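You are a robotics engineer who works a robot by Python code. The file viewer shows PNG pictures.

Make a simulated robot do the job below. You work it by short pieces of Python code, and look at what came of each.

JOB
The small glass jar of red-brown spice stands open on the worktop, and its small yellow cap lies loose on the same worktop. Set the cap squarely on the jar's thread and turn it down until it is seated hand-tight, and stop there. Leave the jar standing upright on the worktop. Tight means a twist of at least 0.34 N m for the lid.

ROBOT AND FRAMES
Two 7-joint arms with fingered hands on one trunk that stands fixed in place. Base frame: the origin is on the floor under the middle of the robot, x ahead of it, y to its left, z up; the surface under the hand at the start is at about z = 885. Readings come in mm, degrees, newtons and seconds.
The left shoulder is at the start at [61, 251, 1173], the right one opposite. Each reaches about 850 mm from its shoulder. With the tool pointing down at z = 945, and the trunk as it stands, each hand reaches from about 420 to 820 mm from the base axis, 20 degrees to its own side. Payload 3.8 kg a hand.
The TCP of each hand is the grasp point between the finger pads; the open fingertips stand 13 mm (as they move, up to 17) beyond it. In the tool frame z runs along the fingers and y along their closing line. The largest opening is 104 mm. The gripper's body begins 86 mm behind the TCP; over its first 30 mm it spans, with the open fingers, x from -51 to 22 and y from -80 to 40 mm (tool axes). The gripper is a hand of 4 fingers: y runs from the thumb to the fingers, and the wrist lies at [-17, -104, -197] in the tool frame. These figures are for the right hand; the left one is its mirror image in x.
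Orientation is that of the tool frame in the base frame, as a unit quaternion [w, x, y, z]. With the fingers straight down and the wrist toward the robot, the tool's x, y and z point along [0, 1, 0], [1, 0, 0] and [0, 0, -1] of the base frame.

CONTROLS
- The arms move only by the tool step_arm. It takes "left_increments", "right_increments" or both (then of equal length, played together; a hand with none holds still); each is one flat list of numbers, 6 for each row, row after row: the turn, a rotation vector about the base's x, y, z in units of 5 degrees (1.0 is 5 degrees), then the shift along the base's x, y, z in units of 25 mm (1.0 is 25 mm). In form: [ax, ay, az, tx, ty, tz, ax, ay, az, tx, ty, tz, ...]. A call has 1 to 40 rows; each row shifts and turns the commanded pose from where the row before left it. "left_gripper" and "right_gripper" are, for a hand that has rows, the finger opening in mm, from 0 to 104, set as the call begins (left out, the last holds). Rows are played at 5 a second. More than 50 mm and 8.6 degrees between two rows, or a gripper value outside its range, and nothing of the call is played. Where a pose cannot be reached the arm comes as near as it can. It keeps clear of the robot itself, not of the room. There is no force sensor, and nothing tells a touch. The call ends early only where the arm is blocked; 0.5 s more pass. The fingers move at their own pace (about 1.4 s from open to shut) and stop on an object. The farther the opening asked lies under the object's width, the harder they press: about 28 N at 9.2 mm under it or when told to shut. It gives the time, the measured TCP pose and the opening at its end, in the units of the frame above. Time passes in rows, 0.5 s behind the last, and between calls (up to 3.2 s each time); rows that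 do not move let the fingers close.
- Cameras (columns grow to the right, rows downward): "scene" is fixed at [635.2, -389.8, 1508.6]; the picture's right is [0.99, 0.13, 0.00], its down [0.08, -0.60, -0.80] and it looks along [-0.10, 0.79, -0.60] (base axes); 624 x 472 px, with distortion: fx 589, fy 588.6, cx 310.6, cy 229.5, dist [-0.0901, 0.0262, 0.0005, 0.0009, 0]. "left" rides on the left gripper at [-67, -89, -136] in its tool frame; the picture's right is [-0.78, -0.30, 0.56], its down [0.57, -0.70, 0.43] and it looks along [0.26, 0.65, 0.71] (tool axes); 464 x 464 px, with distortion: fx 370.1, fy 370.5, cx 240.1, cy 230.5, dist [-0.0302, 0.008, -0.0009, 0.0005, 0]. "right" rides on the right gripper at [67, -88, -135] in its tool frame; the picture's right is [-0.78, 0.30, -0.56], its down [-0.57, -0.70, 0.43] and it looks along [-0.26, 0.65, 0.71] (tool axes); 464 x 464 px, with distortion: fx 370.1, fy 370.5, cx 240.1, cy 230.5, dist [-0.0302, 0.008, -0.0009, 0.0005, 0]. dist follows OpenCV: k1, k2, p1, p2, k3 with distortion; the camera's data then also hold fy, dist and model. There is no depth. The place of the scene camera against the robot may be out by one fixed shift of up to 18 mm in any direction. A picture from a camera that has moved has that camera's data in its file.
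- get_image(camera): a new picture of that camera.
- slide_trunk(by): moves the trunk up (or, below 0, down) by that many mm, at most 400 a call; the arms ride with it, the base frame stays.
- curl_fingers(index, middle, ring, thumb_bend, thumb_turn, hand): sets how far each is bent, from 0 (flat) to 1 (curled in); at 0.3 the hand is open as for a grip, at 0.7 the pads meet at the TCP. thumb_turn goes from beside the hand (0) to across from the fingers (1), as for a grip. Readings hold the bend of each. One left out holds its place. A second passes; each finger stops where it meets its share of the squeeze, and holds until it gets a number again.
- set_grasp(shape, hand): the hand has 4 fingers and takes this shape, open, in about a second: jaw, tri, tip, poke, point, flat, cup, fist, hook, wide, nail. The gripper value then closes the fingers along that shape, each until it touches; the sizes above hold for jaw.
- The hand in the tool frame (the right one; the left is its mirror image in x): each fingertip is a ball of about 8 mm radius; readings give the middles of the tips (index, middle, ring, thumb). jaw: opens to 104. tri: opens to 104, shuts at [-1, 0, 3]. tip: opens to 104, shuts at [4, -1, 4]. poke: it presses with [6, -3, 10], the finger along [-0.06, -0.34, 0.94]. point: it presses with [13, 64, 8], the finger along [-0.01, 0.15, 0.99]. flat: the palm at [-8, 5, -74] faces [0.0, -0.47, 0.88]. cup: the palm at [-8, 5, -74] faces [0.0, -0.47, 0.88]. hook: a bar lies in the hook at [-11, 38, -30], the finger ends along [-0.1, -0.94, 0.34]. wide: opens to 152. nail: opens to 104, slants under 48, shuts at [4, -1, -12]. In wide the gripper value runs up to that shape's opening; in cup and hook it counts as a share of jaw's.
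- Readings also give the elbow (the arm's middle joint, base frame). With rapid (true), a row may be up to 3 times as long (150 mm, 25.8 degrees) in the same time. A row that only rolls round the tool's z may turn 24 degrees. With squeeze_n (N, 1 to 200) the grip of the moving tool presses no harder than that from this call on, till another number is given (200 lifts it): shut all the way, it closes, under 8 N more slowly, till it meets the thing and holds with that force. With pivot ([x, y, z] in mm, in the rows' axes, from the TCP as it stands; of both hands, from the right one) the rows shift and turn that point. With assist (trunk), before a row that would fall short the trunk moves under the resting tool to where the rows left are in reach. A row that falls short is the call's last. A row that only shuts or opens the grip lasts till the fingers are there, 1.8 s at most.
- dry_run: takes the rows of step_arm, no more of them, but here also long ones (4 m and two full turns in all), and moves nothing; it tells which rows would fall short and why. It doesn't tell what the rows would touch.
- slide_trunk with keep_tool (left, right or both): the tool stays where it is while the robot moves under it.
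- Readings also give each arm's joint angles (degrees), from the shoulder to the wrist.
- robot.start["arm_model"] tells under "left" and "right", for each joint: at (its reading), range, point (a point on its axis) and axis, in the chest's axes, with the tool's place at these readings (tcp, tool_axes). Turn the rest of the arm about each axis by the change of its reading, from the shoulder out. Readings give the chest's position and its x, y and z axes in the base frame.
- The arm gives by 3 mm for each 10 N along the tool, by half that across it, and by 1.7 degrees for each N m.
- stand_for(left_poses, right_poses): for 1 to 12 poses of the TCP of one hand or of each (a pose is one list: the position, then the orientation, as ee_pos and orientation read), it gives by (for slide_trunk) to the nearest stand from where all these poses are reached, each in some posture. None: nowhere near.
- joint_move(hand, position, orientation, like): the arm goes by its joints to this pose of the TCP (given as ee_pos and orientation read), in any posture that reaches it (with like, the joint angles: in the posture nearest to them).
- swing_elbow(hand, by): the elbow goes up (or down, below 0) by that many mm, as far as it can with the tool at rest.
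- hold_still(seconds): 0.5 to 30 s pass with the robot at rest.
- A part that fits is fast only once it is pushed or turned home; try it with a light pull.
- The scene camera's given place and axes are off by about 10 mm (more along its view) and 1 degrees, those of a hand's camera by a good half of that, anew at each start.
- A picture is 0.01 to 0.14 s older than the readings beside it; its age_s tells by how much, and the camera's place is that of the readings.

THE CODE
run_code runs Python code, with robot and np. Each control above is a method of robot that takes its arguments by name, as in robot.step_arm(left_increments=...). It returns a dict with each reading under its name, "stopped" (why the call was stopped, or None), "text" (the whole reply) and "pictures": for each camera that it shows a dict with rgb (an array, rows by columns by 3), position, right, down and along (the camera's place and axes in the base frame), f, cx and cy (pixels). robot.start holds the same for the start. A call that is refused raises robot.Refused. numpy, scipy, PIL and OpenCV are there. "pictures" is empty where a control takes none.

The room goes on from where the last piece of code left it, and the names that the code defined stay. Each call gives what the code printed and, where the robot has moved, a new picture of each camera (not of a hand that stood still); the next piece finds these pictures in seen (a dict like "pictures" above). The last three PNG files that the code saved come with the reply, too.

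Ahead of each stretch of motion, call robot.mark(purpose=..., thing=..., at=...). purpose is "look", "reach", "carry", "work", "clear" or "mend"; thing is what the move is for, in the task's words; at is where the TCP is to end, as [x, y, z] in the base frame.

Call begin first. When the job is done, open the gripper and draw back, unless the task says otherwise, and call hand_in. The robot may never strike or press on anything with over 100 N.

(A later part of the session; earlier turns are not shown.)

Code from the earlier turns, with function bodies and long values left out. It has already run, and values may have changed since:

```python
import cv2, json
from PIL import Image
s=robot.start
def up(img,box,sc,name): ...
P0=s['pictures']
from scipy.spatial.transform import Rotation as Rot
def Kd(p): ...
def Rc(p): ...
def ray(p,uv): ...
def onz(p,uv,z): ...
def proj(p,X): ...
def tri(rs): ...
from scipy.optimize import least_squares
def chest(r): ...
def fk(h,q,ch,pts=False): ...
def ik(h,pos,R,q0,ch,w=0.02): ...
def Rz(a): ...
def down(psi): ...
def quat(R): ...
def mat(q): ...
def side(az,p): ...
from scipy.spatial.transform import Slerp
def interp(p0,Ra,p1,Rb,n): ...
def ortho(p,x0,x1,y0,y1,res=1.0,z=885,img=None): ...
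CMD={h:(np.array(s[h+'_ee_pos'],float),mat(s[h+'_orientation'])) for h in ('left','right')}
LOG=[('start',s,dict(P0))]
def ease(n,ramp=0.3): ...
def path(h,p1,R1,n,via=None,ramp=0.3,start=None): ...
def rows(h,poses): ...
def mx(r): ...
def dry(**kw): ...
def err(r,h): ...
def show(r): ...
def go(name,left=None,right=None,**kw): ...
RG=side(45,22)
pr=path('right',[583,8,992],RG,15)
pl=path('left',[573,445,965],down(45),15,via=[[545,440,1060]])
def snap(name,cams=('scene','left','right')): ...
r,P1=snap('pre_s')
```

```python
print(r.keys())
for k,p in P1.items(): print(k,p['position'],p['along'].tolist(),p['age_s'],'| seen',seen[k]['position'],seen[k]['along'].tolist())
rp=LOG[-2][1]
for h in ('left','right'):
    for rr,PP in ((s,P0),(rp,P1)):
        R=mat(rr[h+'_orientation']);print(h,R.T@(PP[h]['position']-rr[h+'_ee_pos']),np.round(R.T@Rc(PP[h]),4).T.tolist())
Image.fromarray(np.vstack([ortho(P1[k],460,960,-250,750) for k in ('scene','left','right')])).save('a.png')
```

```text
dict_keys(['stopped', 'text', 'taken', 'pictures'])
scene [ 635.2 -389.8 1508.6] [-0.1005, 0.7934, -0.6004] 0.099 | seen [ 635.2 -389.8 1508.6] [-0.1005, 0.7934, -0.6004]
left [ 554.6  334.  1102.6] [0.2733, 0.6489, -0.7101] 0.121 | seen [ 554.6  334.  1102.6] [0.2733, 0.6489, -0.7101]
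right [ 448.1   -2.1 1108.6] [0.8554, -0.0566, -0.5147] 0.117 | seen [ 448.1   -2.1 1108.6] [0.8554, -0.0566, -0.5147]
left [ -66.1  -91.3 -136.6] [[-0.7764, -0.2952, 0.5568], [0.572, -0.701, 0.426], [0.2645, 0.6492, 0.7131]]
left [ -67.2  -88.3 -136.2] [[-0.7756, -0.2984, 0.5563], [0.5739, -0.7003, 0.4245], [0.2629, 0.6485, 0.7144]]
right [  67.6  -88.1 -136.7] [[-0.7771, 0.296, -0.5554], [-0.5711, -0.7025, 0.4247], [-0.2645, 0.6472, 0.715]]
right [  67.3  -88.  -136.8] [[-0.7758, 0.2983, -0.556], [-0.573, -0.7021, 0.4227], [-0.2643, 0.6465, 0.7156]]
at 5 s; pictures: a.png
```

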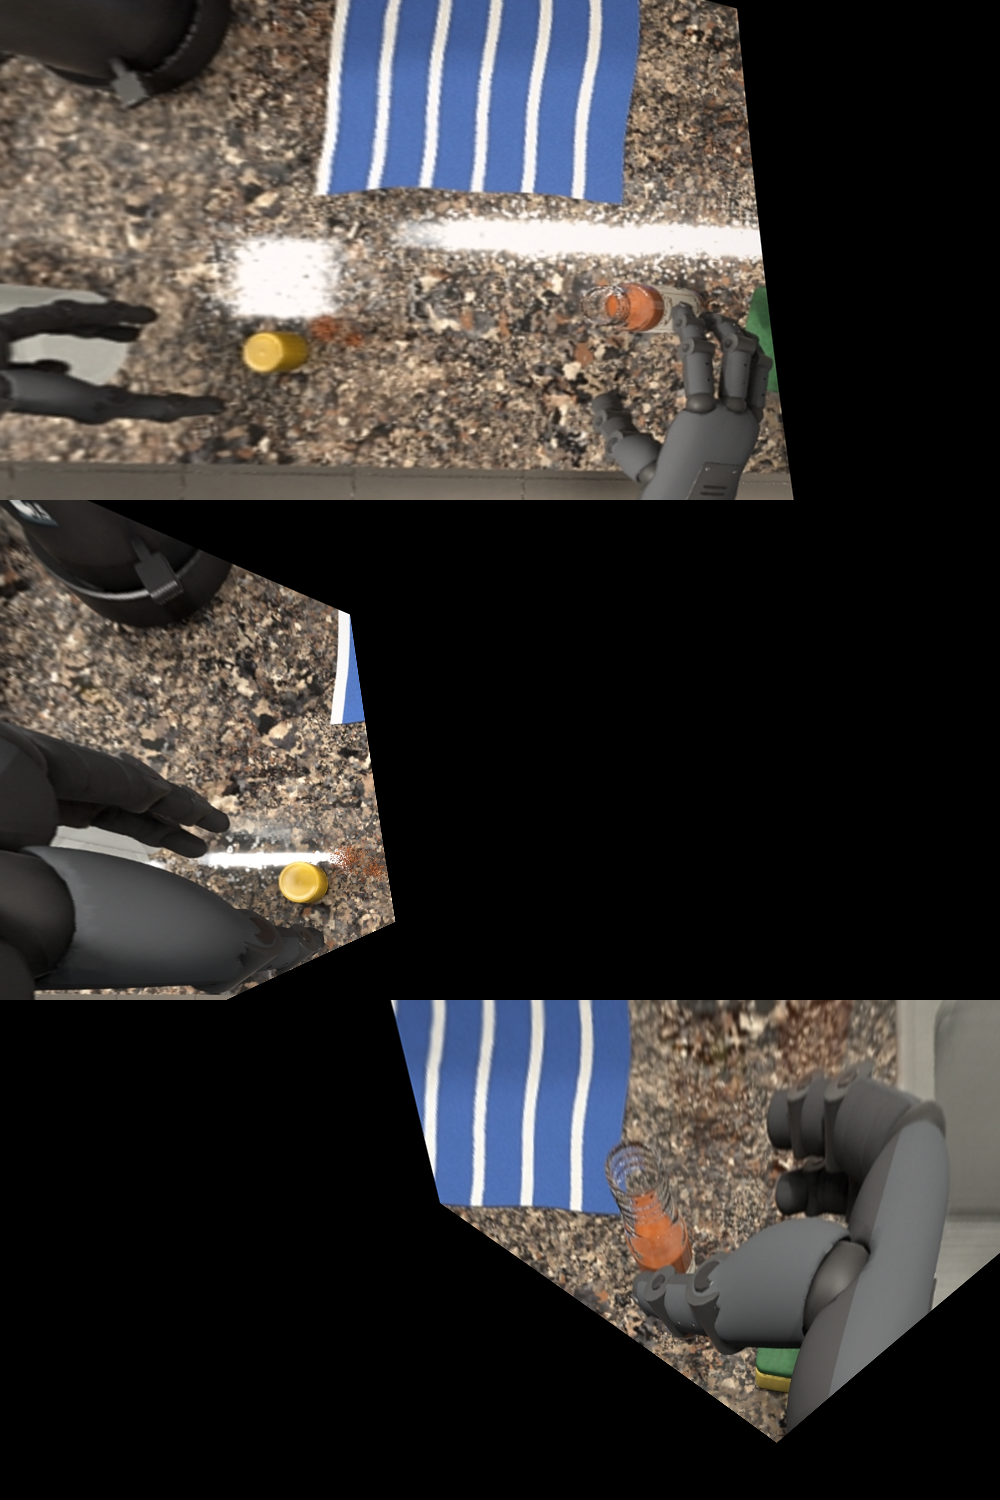

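```python
VIEWS=[]  # dict(cam,name,p)
def addview(cam,name,p,r=None):
    VIEWS.append(dict(cam=cam,name=name,p=p,r=r));return len(VIEWS)-1
addview('scene','s0',P0['scene']);addview('scene','s1',P1['scene'])
addview('left','l0',P0['left'],s);addview('right','r0',P0['right'],s)
addview('left','l1',P1['left'],rp);addview('right','r1',P1['right'],rp)
CAL={'scene':np.zeros(6),'left':np.zeros(6),'right':np.zeros(6),'z':885.0,'v':{}}
def corr(p,cam,cal=None,name=None):
    cal=cal or CAL
    R=Rc(p);d=cal[cam]+(cal['v'].get(name,0) if cam!='scene' else 0)
    q=dict(p);q['position']=np.array(p['position'])+R@d[:3]
    R2=R@Rot.from_rotvec(np.radians(d[3:])).as_matrix()
    q['right'],q['down'],q['along']=R2.T
    return q
def V(name,cal=None):
    v=[v for v in VIEWS if v['name']==name][0];return corr(v['p'],v['cam'],cal,name)
BOX=(490,1000,-260,760)
def gmask(p):
    # granite = locally textured, not blue/green/yellow/white
    im=np.asarray(p['rgb']).astype(np.float32);g=im.mean(2)
    hp=np.abs(g-cv2.GaussianBlur(g,(0,0),2));t=cv2.GaussianBlur(np.minimum(hp,12),(0,0),3)
    b=cv2.GaussianBlur(im,(0,0),1.5)
    m=(t>3.5)&(b[...,2]<b[...,0]+8)&(b[...,1]<b[...,0]+6)&(b.min(2)<215)&((b[...,0]-b[...,2])<75)
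    m=cv2.morphologyEx(m.astype(np.uint8),cv2.MORPH_CLOSE,np.ones((3,3)))
    return cv2.erode(m,np.ones((3,3)))*255
def prep(name,blur):
    p=V(name);g=np.asarray(p['rgb']).astype(np.float32).mean(2)
    o=ortho(p,*BOX,res=0.5,z=CAL['z'],img=g);o=cv2.resize(o,None,fx=.5,fy=.5,interpolation=cv2.INTER_AREA)
    m=ortho(p,*BOX,z=CAL['z'],img=gmask(p))>128
    o=cv2.GaussianBlur(o,(0,0),blur);o=o-cv2.GaussianBlur(o,(0,0),6)
    return p,o,m
def match(a,b,rad,hw=16,step=14,th=0.6,cache={}):
    pa,oa,ma=a;pb,ob,mb=b;out=[]
    H,W=oa.shape
    for i in range(hw,H-hw,step):
        for j in range(hw,W-hw,step):
            if ma[i-hw:i+hw+1,j-hw:j+hw+1].mean()<0.88:continue
            i0,j0=max(0,i-hw-rad),max(0,j-hw-rad)
            S=ob[i0:i+hw+rad+1,j0:j+hw+rad+1]
            if mb[i0:i+hw+rad+1,j0:j+hw+rad+1].mean()<0.2:continue
            c=cv2.matchTemplate(S,oa[i-hw:i+hw+1,j-hw:j+hw+1],cv2.TM_CCOEFF_NORMED)
            y,x=np.unravel_index(c.argmax(),c.shape)
            if c[y,x]<th or y in(0,c.shape[0]-1) or x in(0,c.shape[1]-1):continue
            ii,jj=i0+y+hw,j0+x+hw
            if mb[ii-hw:ii+hw+1,jj-hw:jj+hw+1].mean()<0.85:continue
            dy=.5*(c[y-1,x]-c[y+1,x])/(c[y-1,x]-2*c[y,x]+c[y+1,x]);dx=.5*(c[y,x-1]-c[y,x+1])/(c[y,x-1]-2*c[y,x]+c[y,x+1])
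            out.append([BOX[1]-i-.25,BOX[3]-j-.25,BOX[1]-ii-dy-.25,BOX[3]-jj-dx-.25,c[y,x]])
    if len(out)<5:return None
    out=np.array(out)
    A,inl=cv2.estimateAffine2D(out[:,:2].copy(),out[:,2:4].copy(),ransacReprojThreshold=2.0)
    out=out[inl[:,0]>0]
    if len(out)<5:return None
    z=np.full((len(out),1),CAL['z'])
    return proj(pa,np.c_[out[:,:2],z]),proj(pb,np.c_[out[:,2:4],z]),(out[:,2:4]-out[:,:2])
def nrm(p,uv):
    K,d=Kd(p);n=cv2.undistortPoints(np.array(uv,float).reshape(-1,1,2),K,d)[:,0];return np.c_[n,np.ones(len(n))]
def planept(p,n,z):
    v=n@Rc(p).T;o=p['position'];return o+v*((z-o[2])/v[:,2])[:,None]
M={}
def matchall(rad,names=None,th=0.6):
    allv=[v['name'] for v in VIEWS];pr_={n:prep(n,1.0) for n in allv}
    for i,a in enumerate(allv):
        for b in allv[i+1:]:
            if a[0]=='s' and b[0]=='s':continue
            if names and a not in names and b not in names:continue
            m=match(pr_[a],pr_[b],rad,th=th)
            if m is None: M.pop((a,b),None);continue
            M[(a,b)]=(nrm(V(a),m[0]),nrm(V(b),m[1]));print(a,b,len(m[0]),m[2].mean(0),np.round(m[2].std(0),2).tolist())
EXTRA=[]
def solve():
    hv=[v['name'] for v in VIEWS if v['cam']!='scene']
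    def unpack(x):
        return {'scene':x[:6],'left':x[6:12],'right':x[12:18],'z':x[18],'v':{n:x[19+6*i:25+6*i] for i,n in enumerate(hv)}}
    x0=np.r_[CAL['scene'],CAL['left'],CAL['right'],CAL['z'],np.concatenate([CAL['v'].get(n,np.zeros(6)) for n in hv])]
    def f(x):
        c=unpack(x);PV={v['name']:corr(v['p'],v['cam'],c,v['name']) for v in VIEWS}
        res=[c['scene']/[12,12,15,1,1,1],c['left']/[4,4,5,.5,.5,.5],c['right']/[4,4,5,.5,.5,.5],[(c['z']-885)/2]]
        res+=[c['v'][n]/[.7,.7,.7,.1,.1,.1] for n in hv]
        for (a,b),(na,nb) in M.items():
            d=(planept(PV[a],na,c['z'])-planept(PV[b],nb,c['z']))[:,:2].ravel()/0.4
            d=np.sign(d)*np.sqrt(2*(np.sqrt(1+d*d)-1))
            res.append(d*min(1,np.sqrt(30/len(na))))
        for e in EXTRA:res.append(e(PV,c))
        return np.concatenate(res)
    o=least_squares(f,x0,x_scale='jac');c=unpack(o.x);CAL.update(c)
    sd=np.sqrt(np.diag(np.linalg.inv(o.jac.T@o.jac)))
    for i,k in enumerate(('scene','left','right')):print(k,np.round(c[k],2).tolist(),'sd',np.round(sd[6*i:6*i+6],2).tolist())
    print('z',round(c['z'],2),round(sd[18],2),'cost',round(o.cost,1))
    for n in hv:print(n,np.round(c['v'][n],2).tolist())
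matchall(42,th=0.5);solve();matchall(6);solve()
```

```text
s0 l0 205 [-37.  -10.8] [2.19, 5.3]
s0 r0 91 [-25.9  -0.7] [2.24, 1.91]
s0 l1 229 [-32.4 -12.8] [1.9, 2.4]
s0 r1 85 [-12.6   6.9] [1.76, 2.92]
s1 l0 337 [-35.9 -12.9] [2.21, 5.3]
s1 r0 91 [-25.9  -0.7] [2.25, 1.91]
s1 l1 239 [-32.4 -13.1] [1.9, 2.88]
s1 r1 78 [-13.    7.6] [1.19, 1.86]
l0 l1 159 [ 6.1 -2.5] [0.91, 0.49]
l0 r1 15 [16.8 11.2] [0.39, 0.54]
r0 r1 202 [13.9  7. ] [1.02, 1.06]
scene [-24.06, -2.13, 3.92, -0.51, -0.24, -1.55] sd [2.0, 1.47, 2.25, 0.05, 0.1, 0.07]
left [-3.38, -4.98, 8.34, -0.33, -0.33, 0.14] sd [1.21, 1.06, 1.2, 0.1, 0.09, 0.11]
right [7.82, 0.75, -14.25, 0.33, -0.0, -0.04] sd [1.22, 0.95, 1.64, 0.08, 0.1, 0.11]
z 884.99 1.43 cost 87.2
l0 [-0.13, -0.33, 0.34, 0.01, -0.0, 0.02]
r0 [-0.08, -0.16, -0.57, 0.03, -0.0, -0.02]
l1 [0.03, 0.18, -0.18, -0.02, -0.01, -0.02]
r1 [0.31, 0.18, 0.29, -0.02, 0.0, 0.02]
s0 l0 204 [ 0.  -0.1] [0.22, 0.36]
s0 r0 94 [-0. -0.] [0.09, 0.09]
s0 l1 217 [-0.  0.] [0.12, 0.24]
s0 r1 83 [-0.  0.] [0.14, 0.1]
s1 l0 332 [-0.  -0.1] [0.19, 0.31]
s1 r0 94 [-0. -0.] [0.09, 0.08]
s1 l1 227 [-0.  0.] [0.13, 0.2]
s1 r1 79 [-0.  0.] [0.13, 0.1]
l0 l1 145 [-0.  0.] [0.15, 0.16]
l0 r1 12 [0.1 0. ] [0.13, 0.1]
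r0 r1 215 [-0. -0.] [0.13, 0.13]
scene [-24.52, -2.3, 3.89, -0.54, -0.22, -1.56] sd [1.99, 1.46, 2.23, 0.04, 0.1, 0.07]
left [-3.24, -4.91, 8.49, -0.33, -0.33, 0.14] sd [1.21, 1.05, 1.19, 0.1, 0.09, 0.11]
right [8.02, 0.9, -14.25, 0.34, -0.02, -0.04] sd [1.21, 0.94, 1.64, 0.08, 0.1, 0.11]
z 884.81 1.43 cost 55.6
l0 [-0.13, -0.3, 0.32, 0.01, -0.01, 0.02]
r0 [-0.06, -0.13, -0.62, 0.03, -0.01, -0.02]
l1 [0.03, 0.15, -0.16, -0.02, -0.0, -0.01]
r1 [0.31, 0.15, 0.34, -0.02, 0.01, 0.02]
at 5 s; pictures: none, as the robot has not moved
```

```python
from PIL import ImageDraw
def tips(r,h): return np.array(r[h+'_ee_pos'])+np.array(r[h+'_fingertips'])@mat(r[h+'_orientation']).T
def crop(p,box,sc_,curves=(),balls=(),gam=1.0):
    x0,y0,x1,y1=box
    a=np.asarray(p['rgb'])[y0:y1,x0:x1]
    if gam!=1:a=(255*(a/255.)**gam).astype(np.uint8)
    im=Image.fromarray(a).resize(((x1-x0)*sc_,(y1-y0)*sc_),Image.BICUBIC);d=ImageDraw.Draw(im)
    T=lambda uv:(uv-[x0,y0]+.5)*sc_
    for c,col in curves:
        for u in T(proj(p,c)):d.ellipse([u[0]-1,u[1]-1,u[0]+1,u[1]+1],fill=col)
    for X,rad,col in balls:
        v=X-p['position'];v/=np.linalg.norm(v);a1=np.cross(v,[0,0,1]);a1/=np.linalg.norm(a1);a2=np.cross(v,a1)
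        t=np.linspace(0,2*np.pi,40)[:,None]
        for u in T(proj(p,np.vstack([X+rad*(np.cos(t)*a1+np.sin(t)*a2),X]))):d.ellipse([u[0]-1,u[1]-1,u[0]+1,u[1]+1],fill=col)
    return im
def cat(ims,name):
    W=sum(i.width for i in ims);H=max(i.height for i in ims);o=Image.new('RGB',(W,H));x=0
    for i in ims:o.paste(i,(x,0));x+=i.width
    o.save(name)
B=lambda r,h:[(X,8,'lime') for X in tips(r,h)]
cat([crop(V('l1'),(170,170,360,464),4,balls=B(rp,'left'),gam=.6),crop(V('r1'),(120,160,320,440),4,balls=B(rp,'right'),gam=.6)],'a.png')
cat([crop(V('s1'),(310,140,410,240),7,balls=B(rp,'left'),gam=.6),crop(V('s1'),(270,335,400,465),6,balls=B(rp,'right'),gam=.6)],'b.png')
cat([crop(V('r1'),(115,290,225,400),8),crop(V('l1'),(265,285,360,375),8)],'c.png')
```

```text
at 5 s; pictures: a.png, b.png, c.png
```

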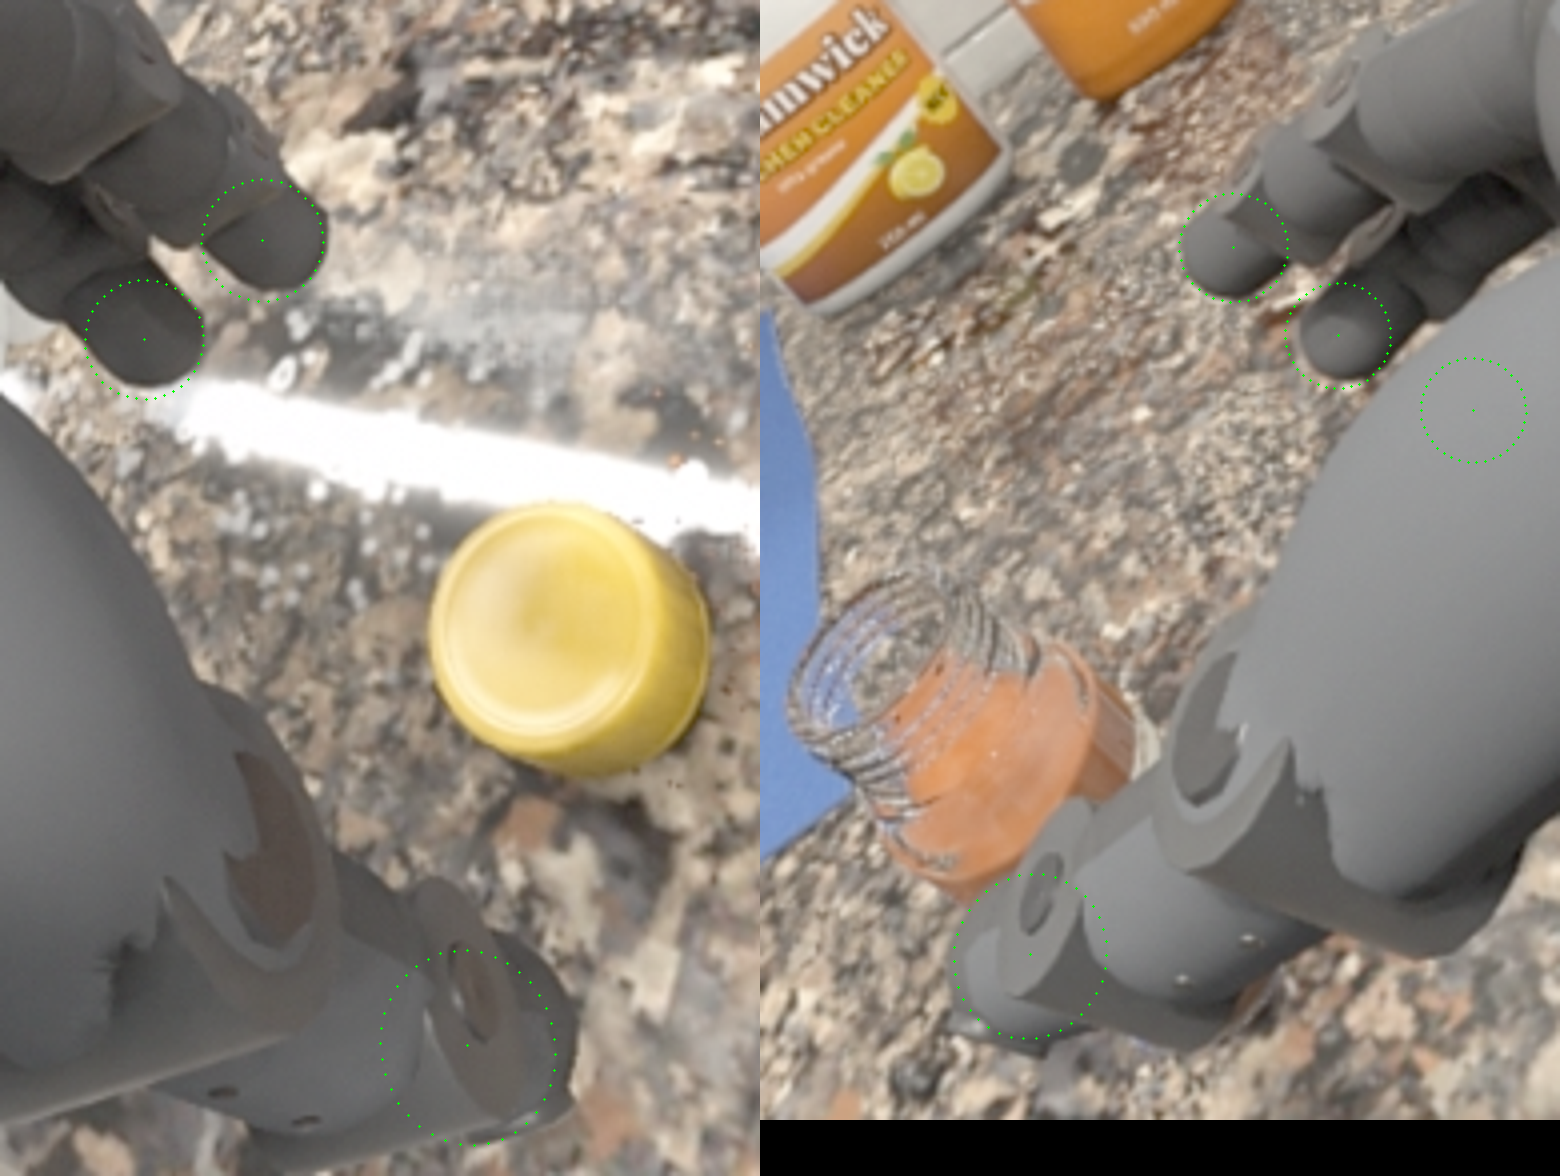

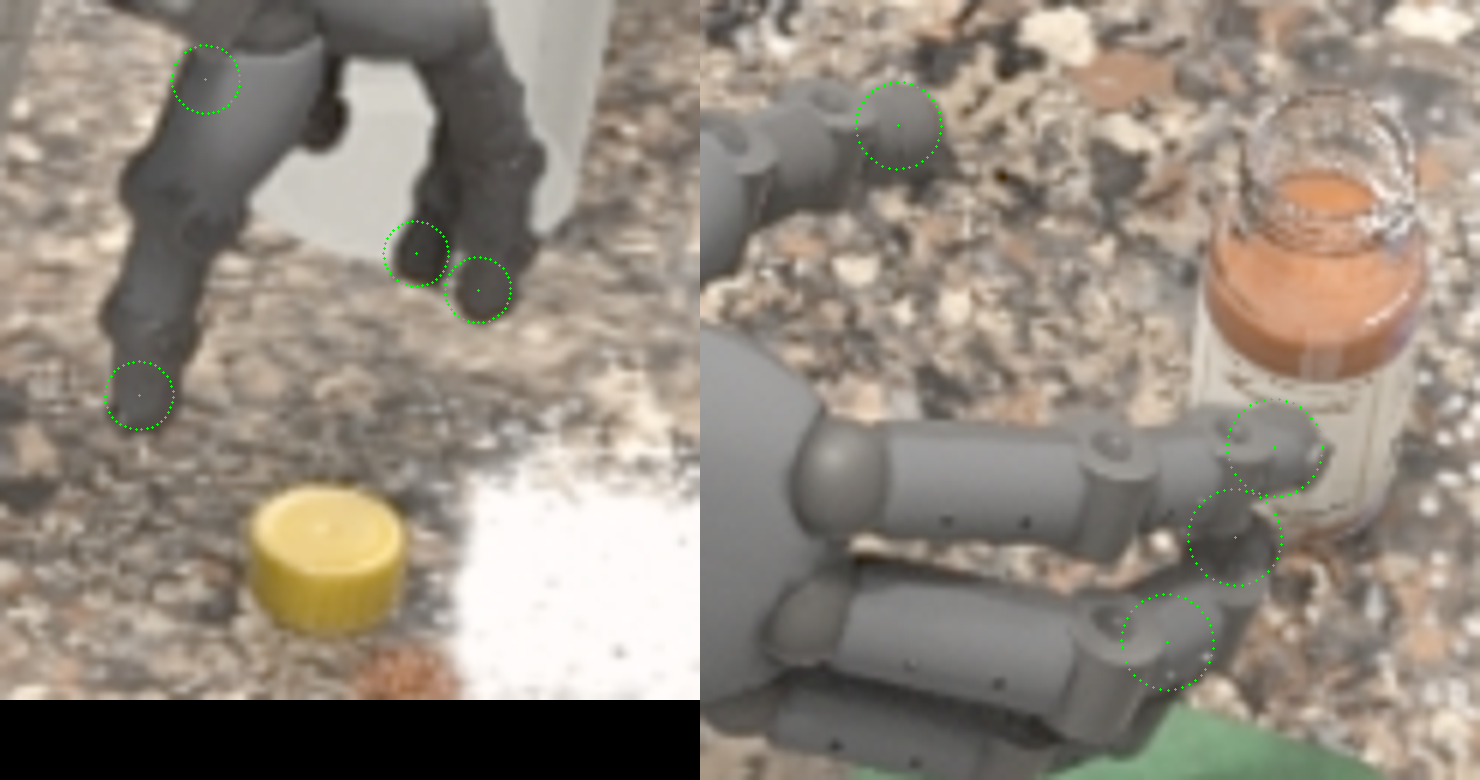

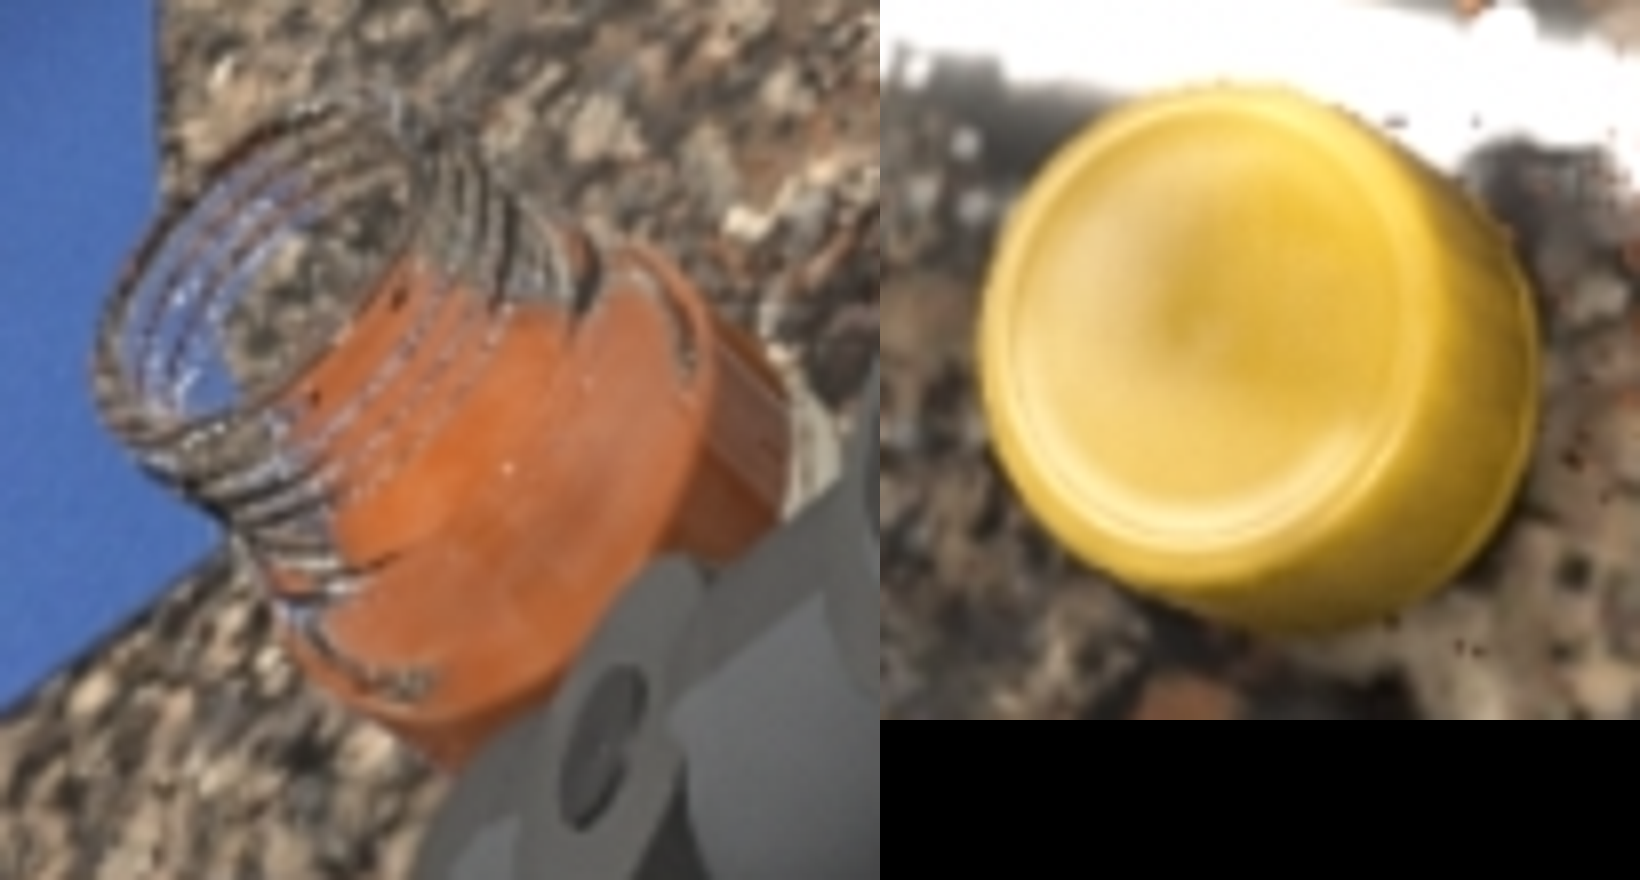

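```python
np.set_printoptions(precision=2,suppress=True,linewidth=160)
def circ(c,r,n=60,ax=None):
    t=np.linspace(0,2*np.pi,n,endpoint=False);P=np.c_[r*np.cos(t),r*np.sin(t),0*t]
    if ax is not None:
        ax=np.array(ax)/np.linalg.norm(ax);P=Rot.align_vectors([ax],[[0,0,1]])[0].apply(P)
    return P+np.array(c)
def ycontour(p,near,sc_=4,th=None):
    im=cv2.resize(np.asarray(p['rgb']),None,fx=sc_,fy=sc_,interpolation=cv2.INTER_CUBIC).astype(float)
    y=(np.minimum(im[...,0],im[...,1])-im[...,2])/(im[...,1]+30)
    m=(y>(th or 0.26)).astype(np.uint8)
    cs,_=cv2.findContours(m,cv2.RETR_EXTERNAL,cv2.CHAIN_APPROX_NONE)
    cs=[c[:,0] for c in cs if len(c)>60];u=proj(p,near)[0]
    c=min(cs,key=lambda c:np.linalg.norm(c.mean(0)/sc_-u))
    return (c+.5)/sc_-.5
def hulld(p,P3,pts):
    h=cv2.convexHull((proj(p,P3)*100).astype(np.float32))
    return np.array([cv2.pointPolygonTest(h,(float(a*100),float(b*100)),True)/100 for a,b in pts])
C={n:ycontour(V(n),[580,445,895])[::6] for n in ('l0','l1','s1')}
Z=CAL['z']
def capm(x): return np.vstack([circ([x[0],x[1],Z],x[2]),circ([x[0],x[1],Z+x[3]-1],x[2]),circ([x[0],x[1],Z+x[3]],x[2]-1)])
o=least_squares(lambda x:np.concatenate([hulld(V(n),capm(x),C[n]) for n in C]),[580,445,18,17],loss='soft_l1',f_scale=.4,diff_step=None,x_scale=1,jac='3-point',method='trf') if 0 else None
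def lsq(f,x0,h=0.05,it=15,fs=.4):
    x=np.array(x0,float)
    for _ in range(it):
        r_=f(x);Jm=np.stack([(f(x+h*e)-f(x-h*e))/(2*h) for e in np.eye(len(x))],1)
        w=1/np.sqrt(1+(r_/fs)**2)
        x-=np.linalg.lstsq(Jm*w[:,None],r_*w,rcond=None)[0]
    return x,np.median(np.abs(f(x)))
capx,e=lsq(lambda x:np.concatenate([hulld(V(n),capm(x),C[n]) for n in C]),[580,445,18,17],fs=1);print('cap',capx,e)
cv_=[(capm(capx),'red')]
cat([crop(V('l1'),(270,285,355,370),7,cv_),crop(V('l0'),(282,252,332,302),10,cv_),crop(V('s1'),(338,200,376,238),13,cv_)],'a.png')
# jar mouth: outer rim points
px=lambda pts,o,k:np.array(pts)/k+o-.5
rimR=px([(97,380),(105,310),(150,225),(230,150),(310,105),(375,100),(410,140),(413,215),(370,305),(300,385),(220,435),(140,438)],[115,290],8)
rimS=px([(328,245),(345,200),(385,168),(440,157),(495,170),(535,205),(551,250),(440,337),(375,322),(510,315)],[320,330],8)
def curved(p,P3,pts):
    c=proj(p,P3);h=(c*100).astype(np.float32)[:,None]
    return np.array([cv2.pointPolygonTest(h,(float(a*100),float(b*100)),True)/100 for a,b in pts])
jx,e=lsq(lambda x:np.r_[curved(V('r1'),circ(x[:3],x[3]),rimR),curved(V('s0'),circ(x[:3],x[3]),rimS)],[635,58,975,16],fs=1);print('mouth',jx,e)
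cj=[(circ(jx[:3],jx[3]),'lime'),(circ([jx[0],jx[1],Z+2],22.5),'cyan'),(circ([jx[0],jx[1],jx[2]-25],22.5),'cyan')]
cat([crop(V('r1'),(115,290,225,400),8,cj),crop(V('s0'),(340,340,405,435),9,cj)],'b.png')
print('sponge',[tri([ray(V('s0'),(307,441)),ray(V('r0'),(0,373))]),tri([ray(V('s0'),(384,463)),ray(V('r0'),(72,299))])])
```

```text
cap [579.76 449.02  18.89  20.45] 0.5111308928042937
mouth [628.82  60.01 984.13  15.85] 0.32687976589420054
sponge [(array([559.84, -11.58, 912.16]), [np.float64(2.793569394205294), np.float64(2.793569394205351)]), (array([650.51, -26.44, 914.48]), [np.float64(0.3849328803372965), np.float64(0.3849328803370955)])]
at 5 s; pictures: a.png, b.png
```

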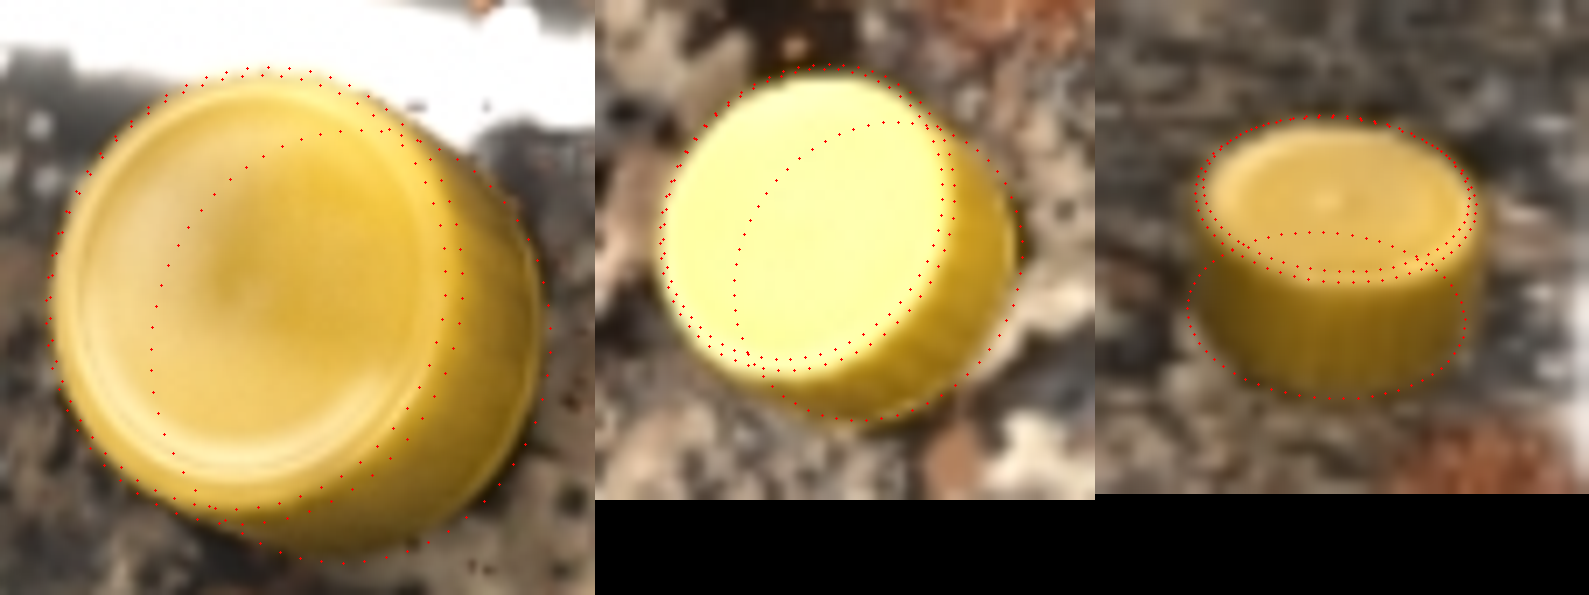

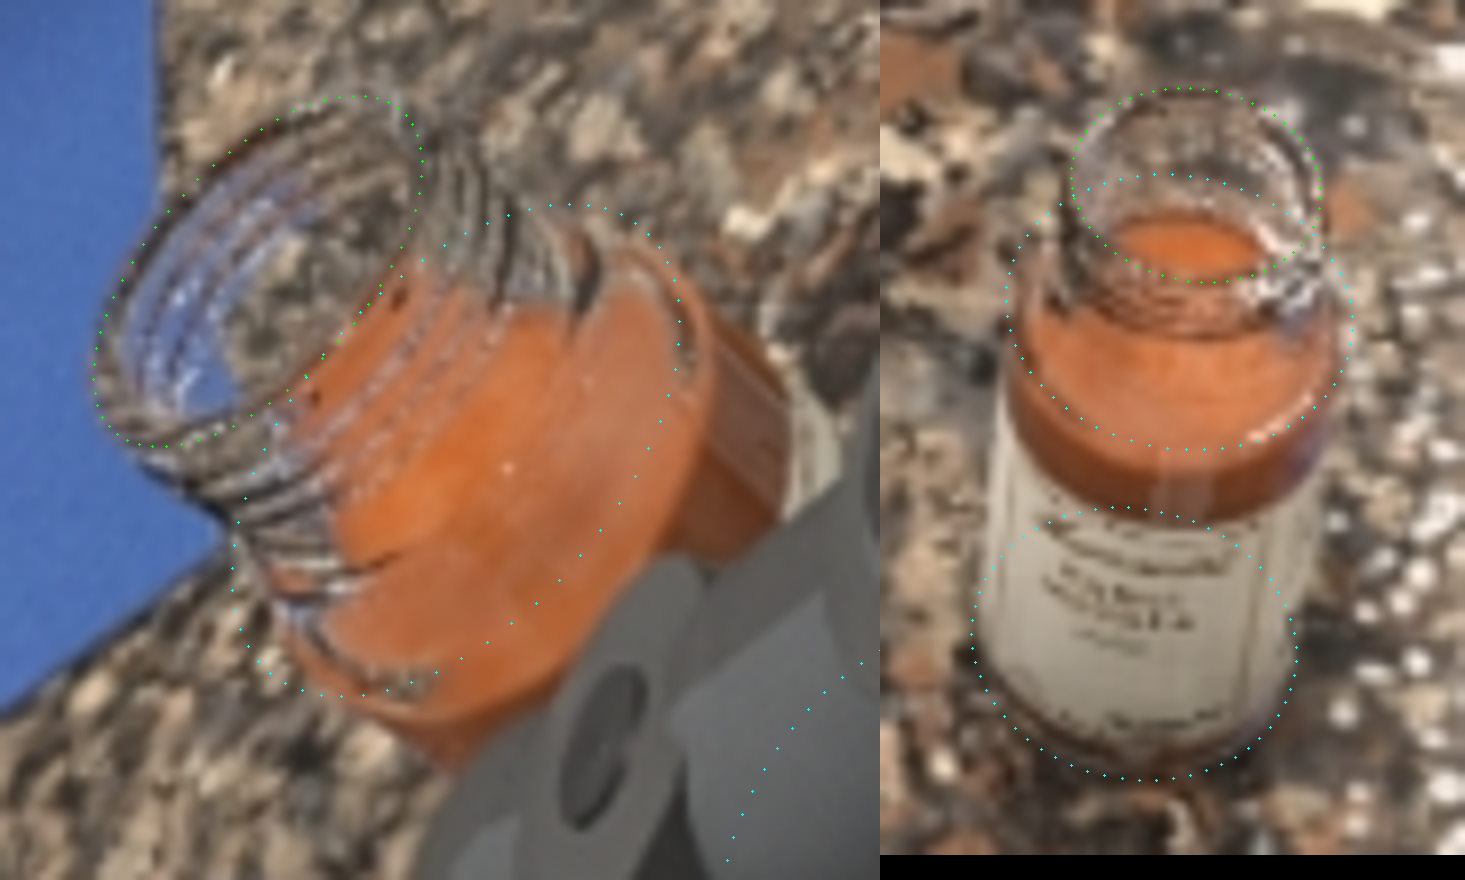

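```python
RG=side(45,24)
tR=np.array([628.8,60.0,938])+np.array([.707,.707,0])*0.5
tL=np.array([580.0,449.0,900.0])-down(45)[:,1]*1.0
robot.mark(purpose='reach',thing='spice jar (right hand) and yellow cap (left hand)',at=[float(v) for v in tR])
r=robot.set_grasp(shape='tri',hand='right');show(r);LOG.append(('tri',r,{}))
eL=(err(r,'left')[0]+err(rp,'left')[0])/2;eR=(err(r,'right')[0]+err(rp,'right')[0])/2
print(eL,eR)
pl=path('left',tL-eL,down(45),8,via=[tL-eL+[0,0,35]])
pr=path('right',tR-eR,RG,8)
r=go('at',left=pl,right=pr,left_gripper=60,right_gripper=74)
print('to target',np.array(r['left_ee_pos'])-tL,np.array(r['right_ee_pos'])-tR)
```

```text
t 6.1 stopped None chest [46.0, 1.6, 1172.7]
left [569.5, 445.0, 966.9] err [-3.5, 0.0, 1.9] [0.41, 0.08, -0.03] open 80.6 tips [[-10.7, 48.4, 3.4], [10.7, 47.0, 3.6], [30.5, -7.5, -54.7], [0.5, -48.3, 2.8]] q [54.1, 53.2, -32.2, 101.4, 32.0, -101.3, 64.2] elbow [229.8, 499.5, 1050.0]
right [582.0, 7.8, 994.6] err [-1.0, -0.2, 2.6] [-0.01, 0.07, -0.01] open 94.7 tips [[12.0, 59.4, 2.6], [-10.8, 60.6, 4.1], [-30.2, -6.6, -48.0], [-0.6, -59.7, 1.5]] q [42.6, 13.4, -54.8, 114.7, -18.9, -78.3, 129.7] elbow [262.5, -302.1, 925.0]
[-3.45 -0.1   2.  ] [-1.   -0.2   2.65]
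t 8.2 stopped None chest [44.7, 1.8, 1175.2]
left [579.8, 448.0, 898.3] err [-2.94, -0.39, 0.3] [0.41, 0.08, -0.03] open 59.1 tips [[-9.9, 36.1, 4.1], [10.7, 37.1, 4.1], [30.5, -7.5, -54.7], [0.0, -39.2, 3.1]] q [48.2, 52.1, -34.9, 97.0, 28.2, -92.1, 66.7] elbow [219.9, 493.8, 1030.1]
right [629.8, 59.1, 936.6] err [-0.35, -1.45, 1.25] [0.05, -0.4, 0.07] open 76.3 tips [[11.0, 44.0, 4.6], [-10.5, 45.1, 4.4], [-30.7, -7.5, -53.5], [0.7, -46.1, 2.6]] q [44.7, 4.6, -57.8, 93.2, -23.9, -67.8, 134.9] elbow [274.9, -254.7, 930.5]
to target [ 0.51 -0.29 -1.7 ] [ 0.65 -1.25 -1.4 ]
at 8 s; pictures: scene, right, left
```

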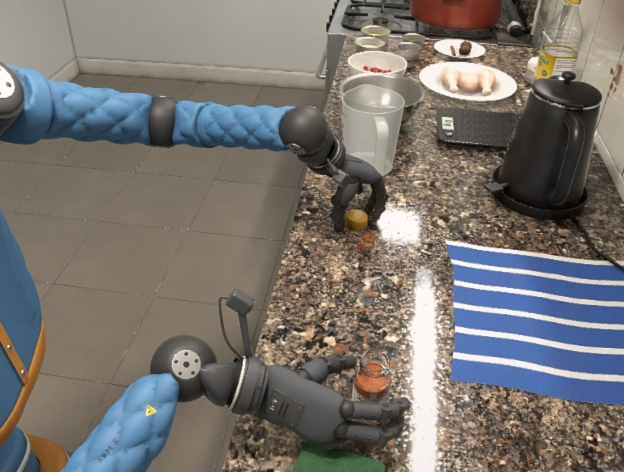

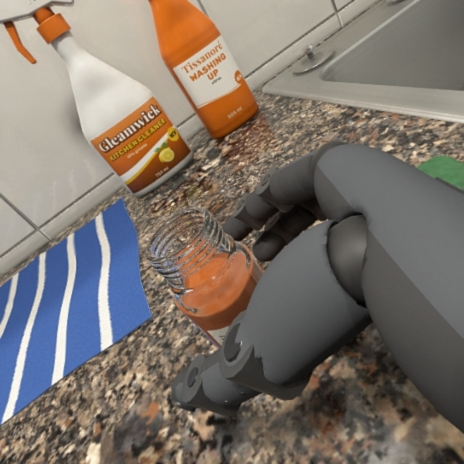

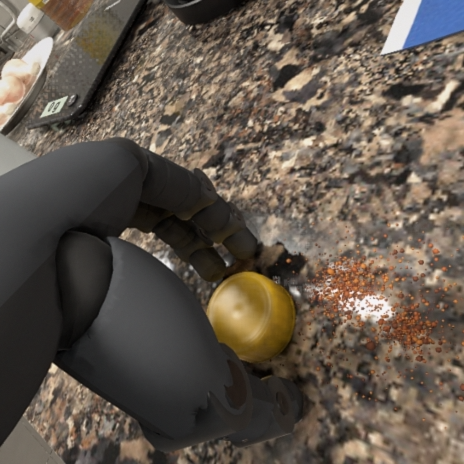

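```python
r2=r
_,P2=snap('at_s')
addview('left','l2',P2['left'],r2);addview('right','r2',P2['right'],r2)
matchall(6,['l2','r2']);solve()
Z=CAL['z']
C['l2']=ycontour(V('l2'),[580,449,895])[::6]
cv_=[(capm(capx),'red')]
cj=[(circ(jx[:3],jx[3]),'lime'),(circ([jx[0],jx[1],Z+2],22),'cyan'),(circ([jx[0],jx[1],956],22),'cyan')]
cat([crop(V('l2'),(180,210,320,440),5,cv_,B(r2,'left'),.7),crop(V('r2'),(135,190,295,420),5,cj,B(r2,'right'),.8)],'a.png')
S2=corr(P2['scene'],'scene')
cat([crop(S2,(320,175,400,245),9,cv_,B(r2,'left'),.7),crop(S2,(320,340,420,460),7,cj,B(r2,'right'),.8)],'b.png')
for h,n in (('left','l2'),('right','r2')):
    R=mat(r2[h+'_orientation']);print(h,R.T@(P2[h]['position']-r2[h+'_ee_pos']))
```

```text
s0 l2 181 [0.35 2.04] [0.24, 0.35]
s1 l2 184 [0.34 2.03] [0.25, 0.36]
l0 l2 100 [0.14 1.57] [0.19, 0.24]
l0 r2 17 [ 3.47 -0.06] [0.16, 0.08]
r0 r2 17 [ 4.96 -3.71] [0.36, 0.56]
l1 l2 235 [0.29 1.88] [0.23, 0.37]
r1 r2 30 [ 3.63 -0.32] [0.36, 0.28]
scene [-26.39, -2.8, 3.11, -0.53, -0.14, -1.53] sd [1.78, 1.37, 1.89, 0.04, 0.09, 0.06]
left [-3.41, -4.67, 7.53, -0.28, -0.29, 0.18] sd [1.15, 0.91, 1.05, 0.09, 0.08, 0.09]
right [8.53, 1.73, -15.63, 0.3, -0.0, 0.06] sd [1.09, 0.8, 1.49, 0.07, 0.09, 0.09]
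z 885.35 1.33 cost 80.5
l0 [-0.29, -0.37, 0.32, -0.0, -0.04, 0.04]
r0 [-0.08, -0.21, -0.44, 0.04, -0.02, -0.04]
l1 [-0.35, 0.09, 0.19, -0.02, -0.03, -0.0]
r1 [-0.05, -0.65, 0.48, 0.06, 0.03, -0.02]
l2 [0.53, 0.14, -0.36, 0.01, 0.06, -0.02]
r2 [0.39, 0.92, -0.34, -0.09, -0.01, 0.07]
left [ -65.41  -88.23 -137.85]
right [  69.26  -87.72 -136.05]
at 8 s; pictures: a.png, b.png
```

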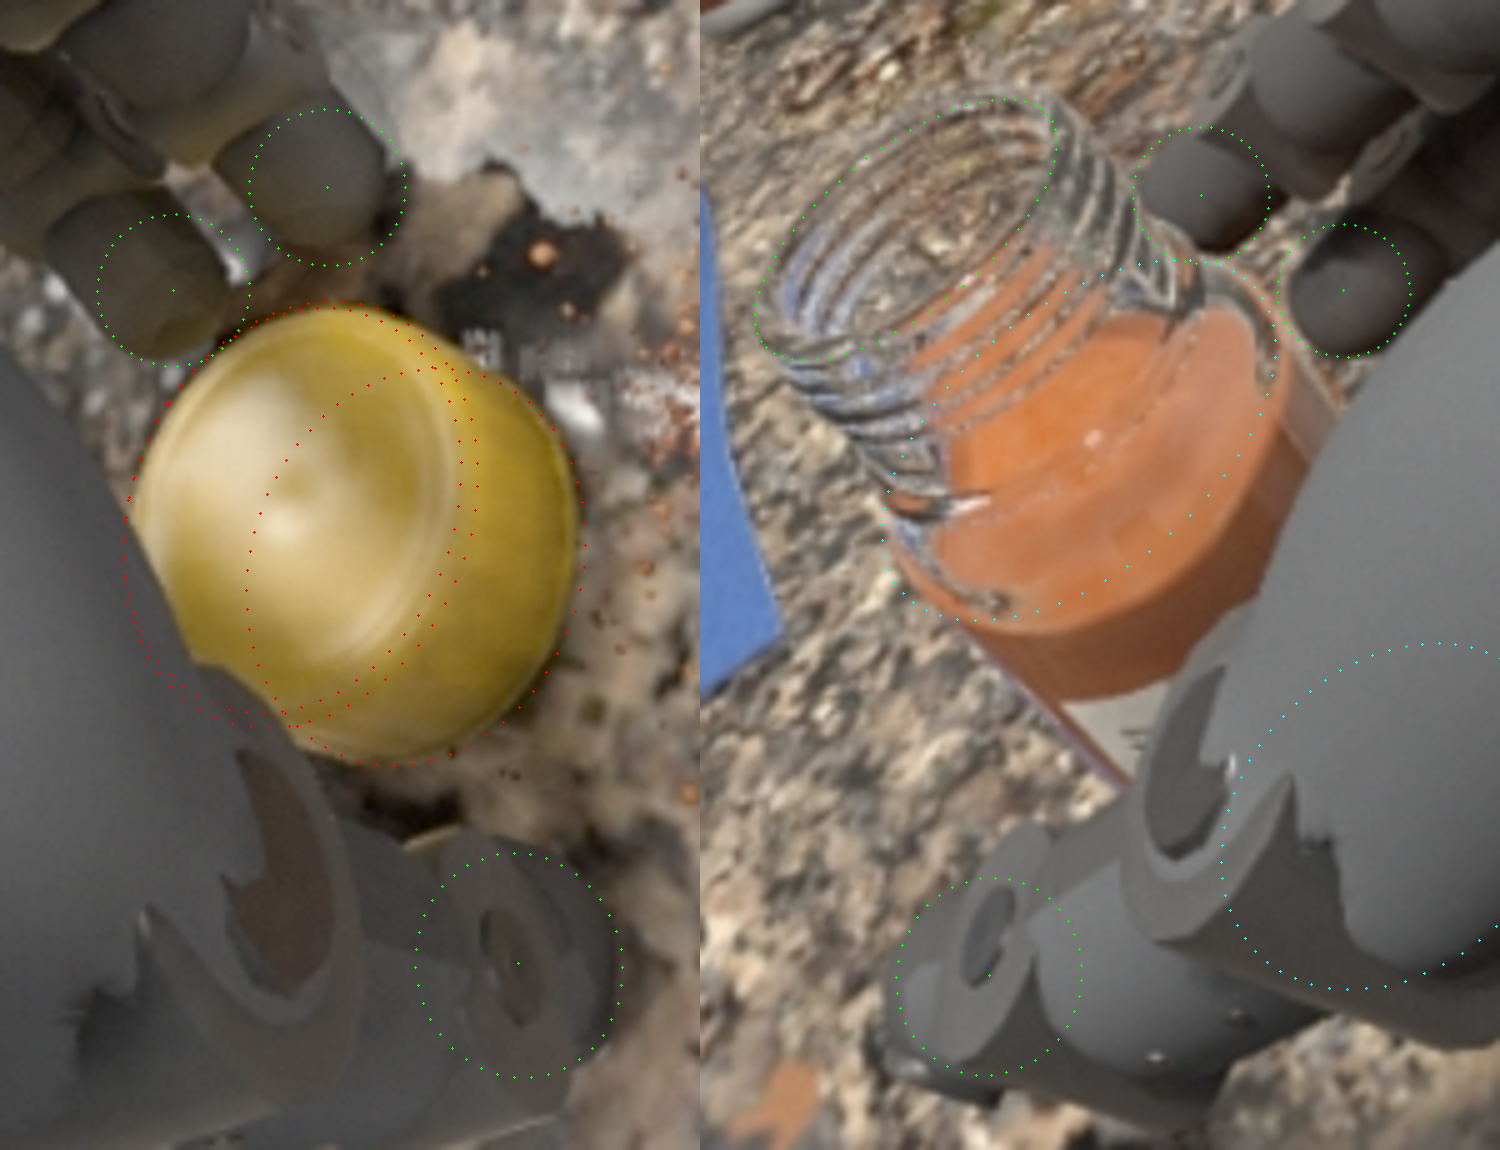

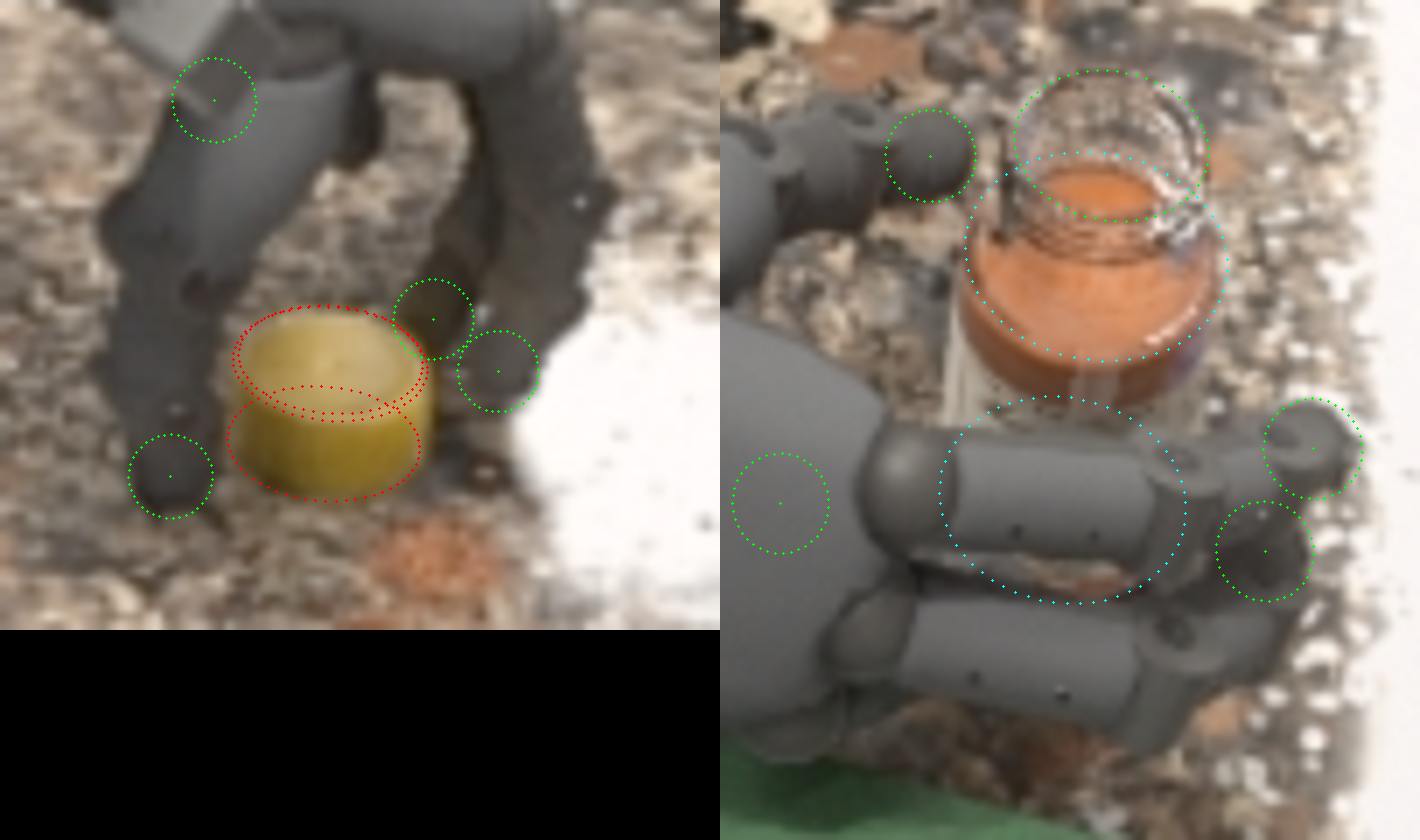

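```python
robot.mark(purpose='reach',thing='grip the spice jar (right hand) and the yellow cap (left hand)',at=[float(v) for v in tL])
r=go('close',left=[CMD['left']],right=[CMD['right']],left_gripper=0,right_gripper=0)
```

```text
t 10.7 stopped None chest [44.6, 1.8, 1175.2]
left [579.9, 448.2, 898.8] err [-2.84, -0.19, 0.8] [0.41, 0.08, -0.03] open 26.9 tips [[-8.6, 20.8, 4.5], [10.8, 20.3, 3.9], [30.5, -7.3, -61.5], [-0.6, -24.3, 3.0]] q [48.2, 52.1, -34.9, 97.0, 28.2, -92.1, 66.7] elbow [219.5, 495.7, 1031.7]
right [629.6, 58.9, 936.5] err [-0.55, -1.65, 1.15] [0.05, -0.4, 0.07] open 31.0 tips [[9.0, 20.4, 4.3], [-10.7, 23.4, 2.7], [-29.7, -6.9, -59.6], [-0.4, -27.4, 2.7]] q [44.7, 4.6, -57.8, 93.2, -23.8, -67.9, 134.9] elbow [274.9, -254.7, 930.5]
at 11 s; pictures: scene, right, left
```

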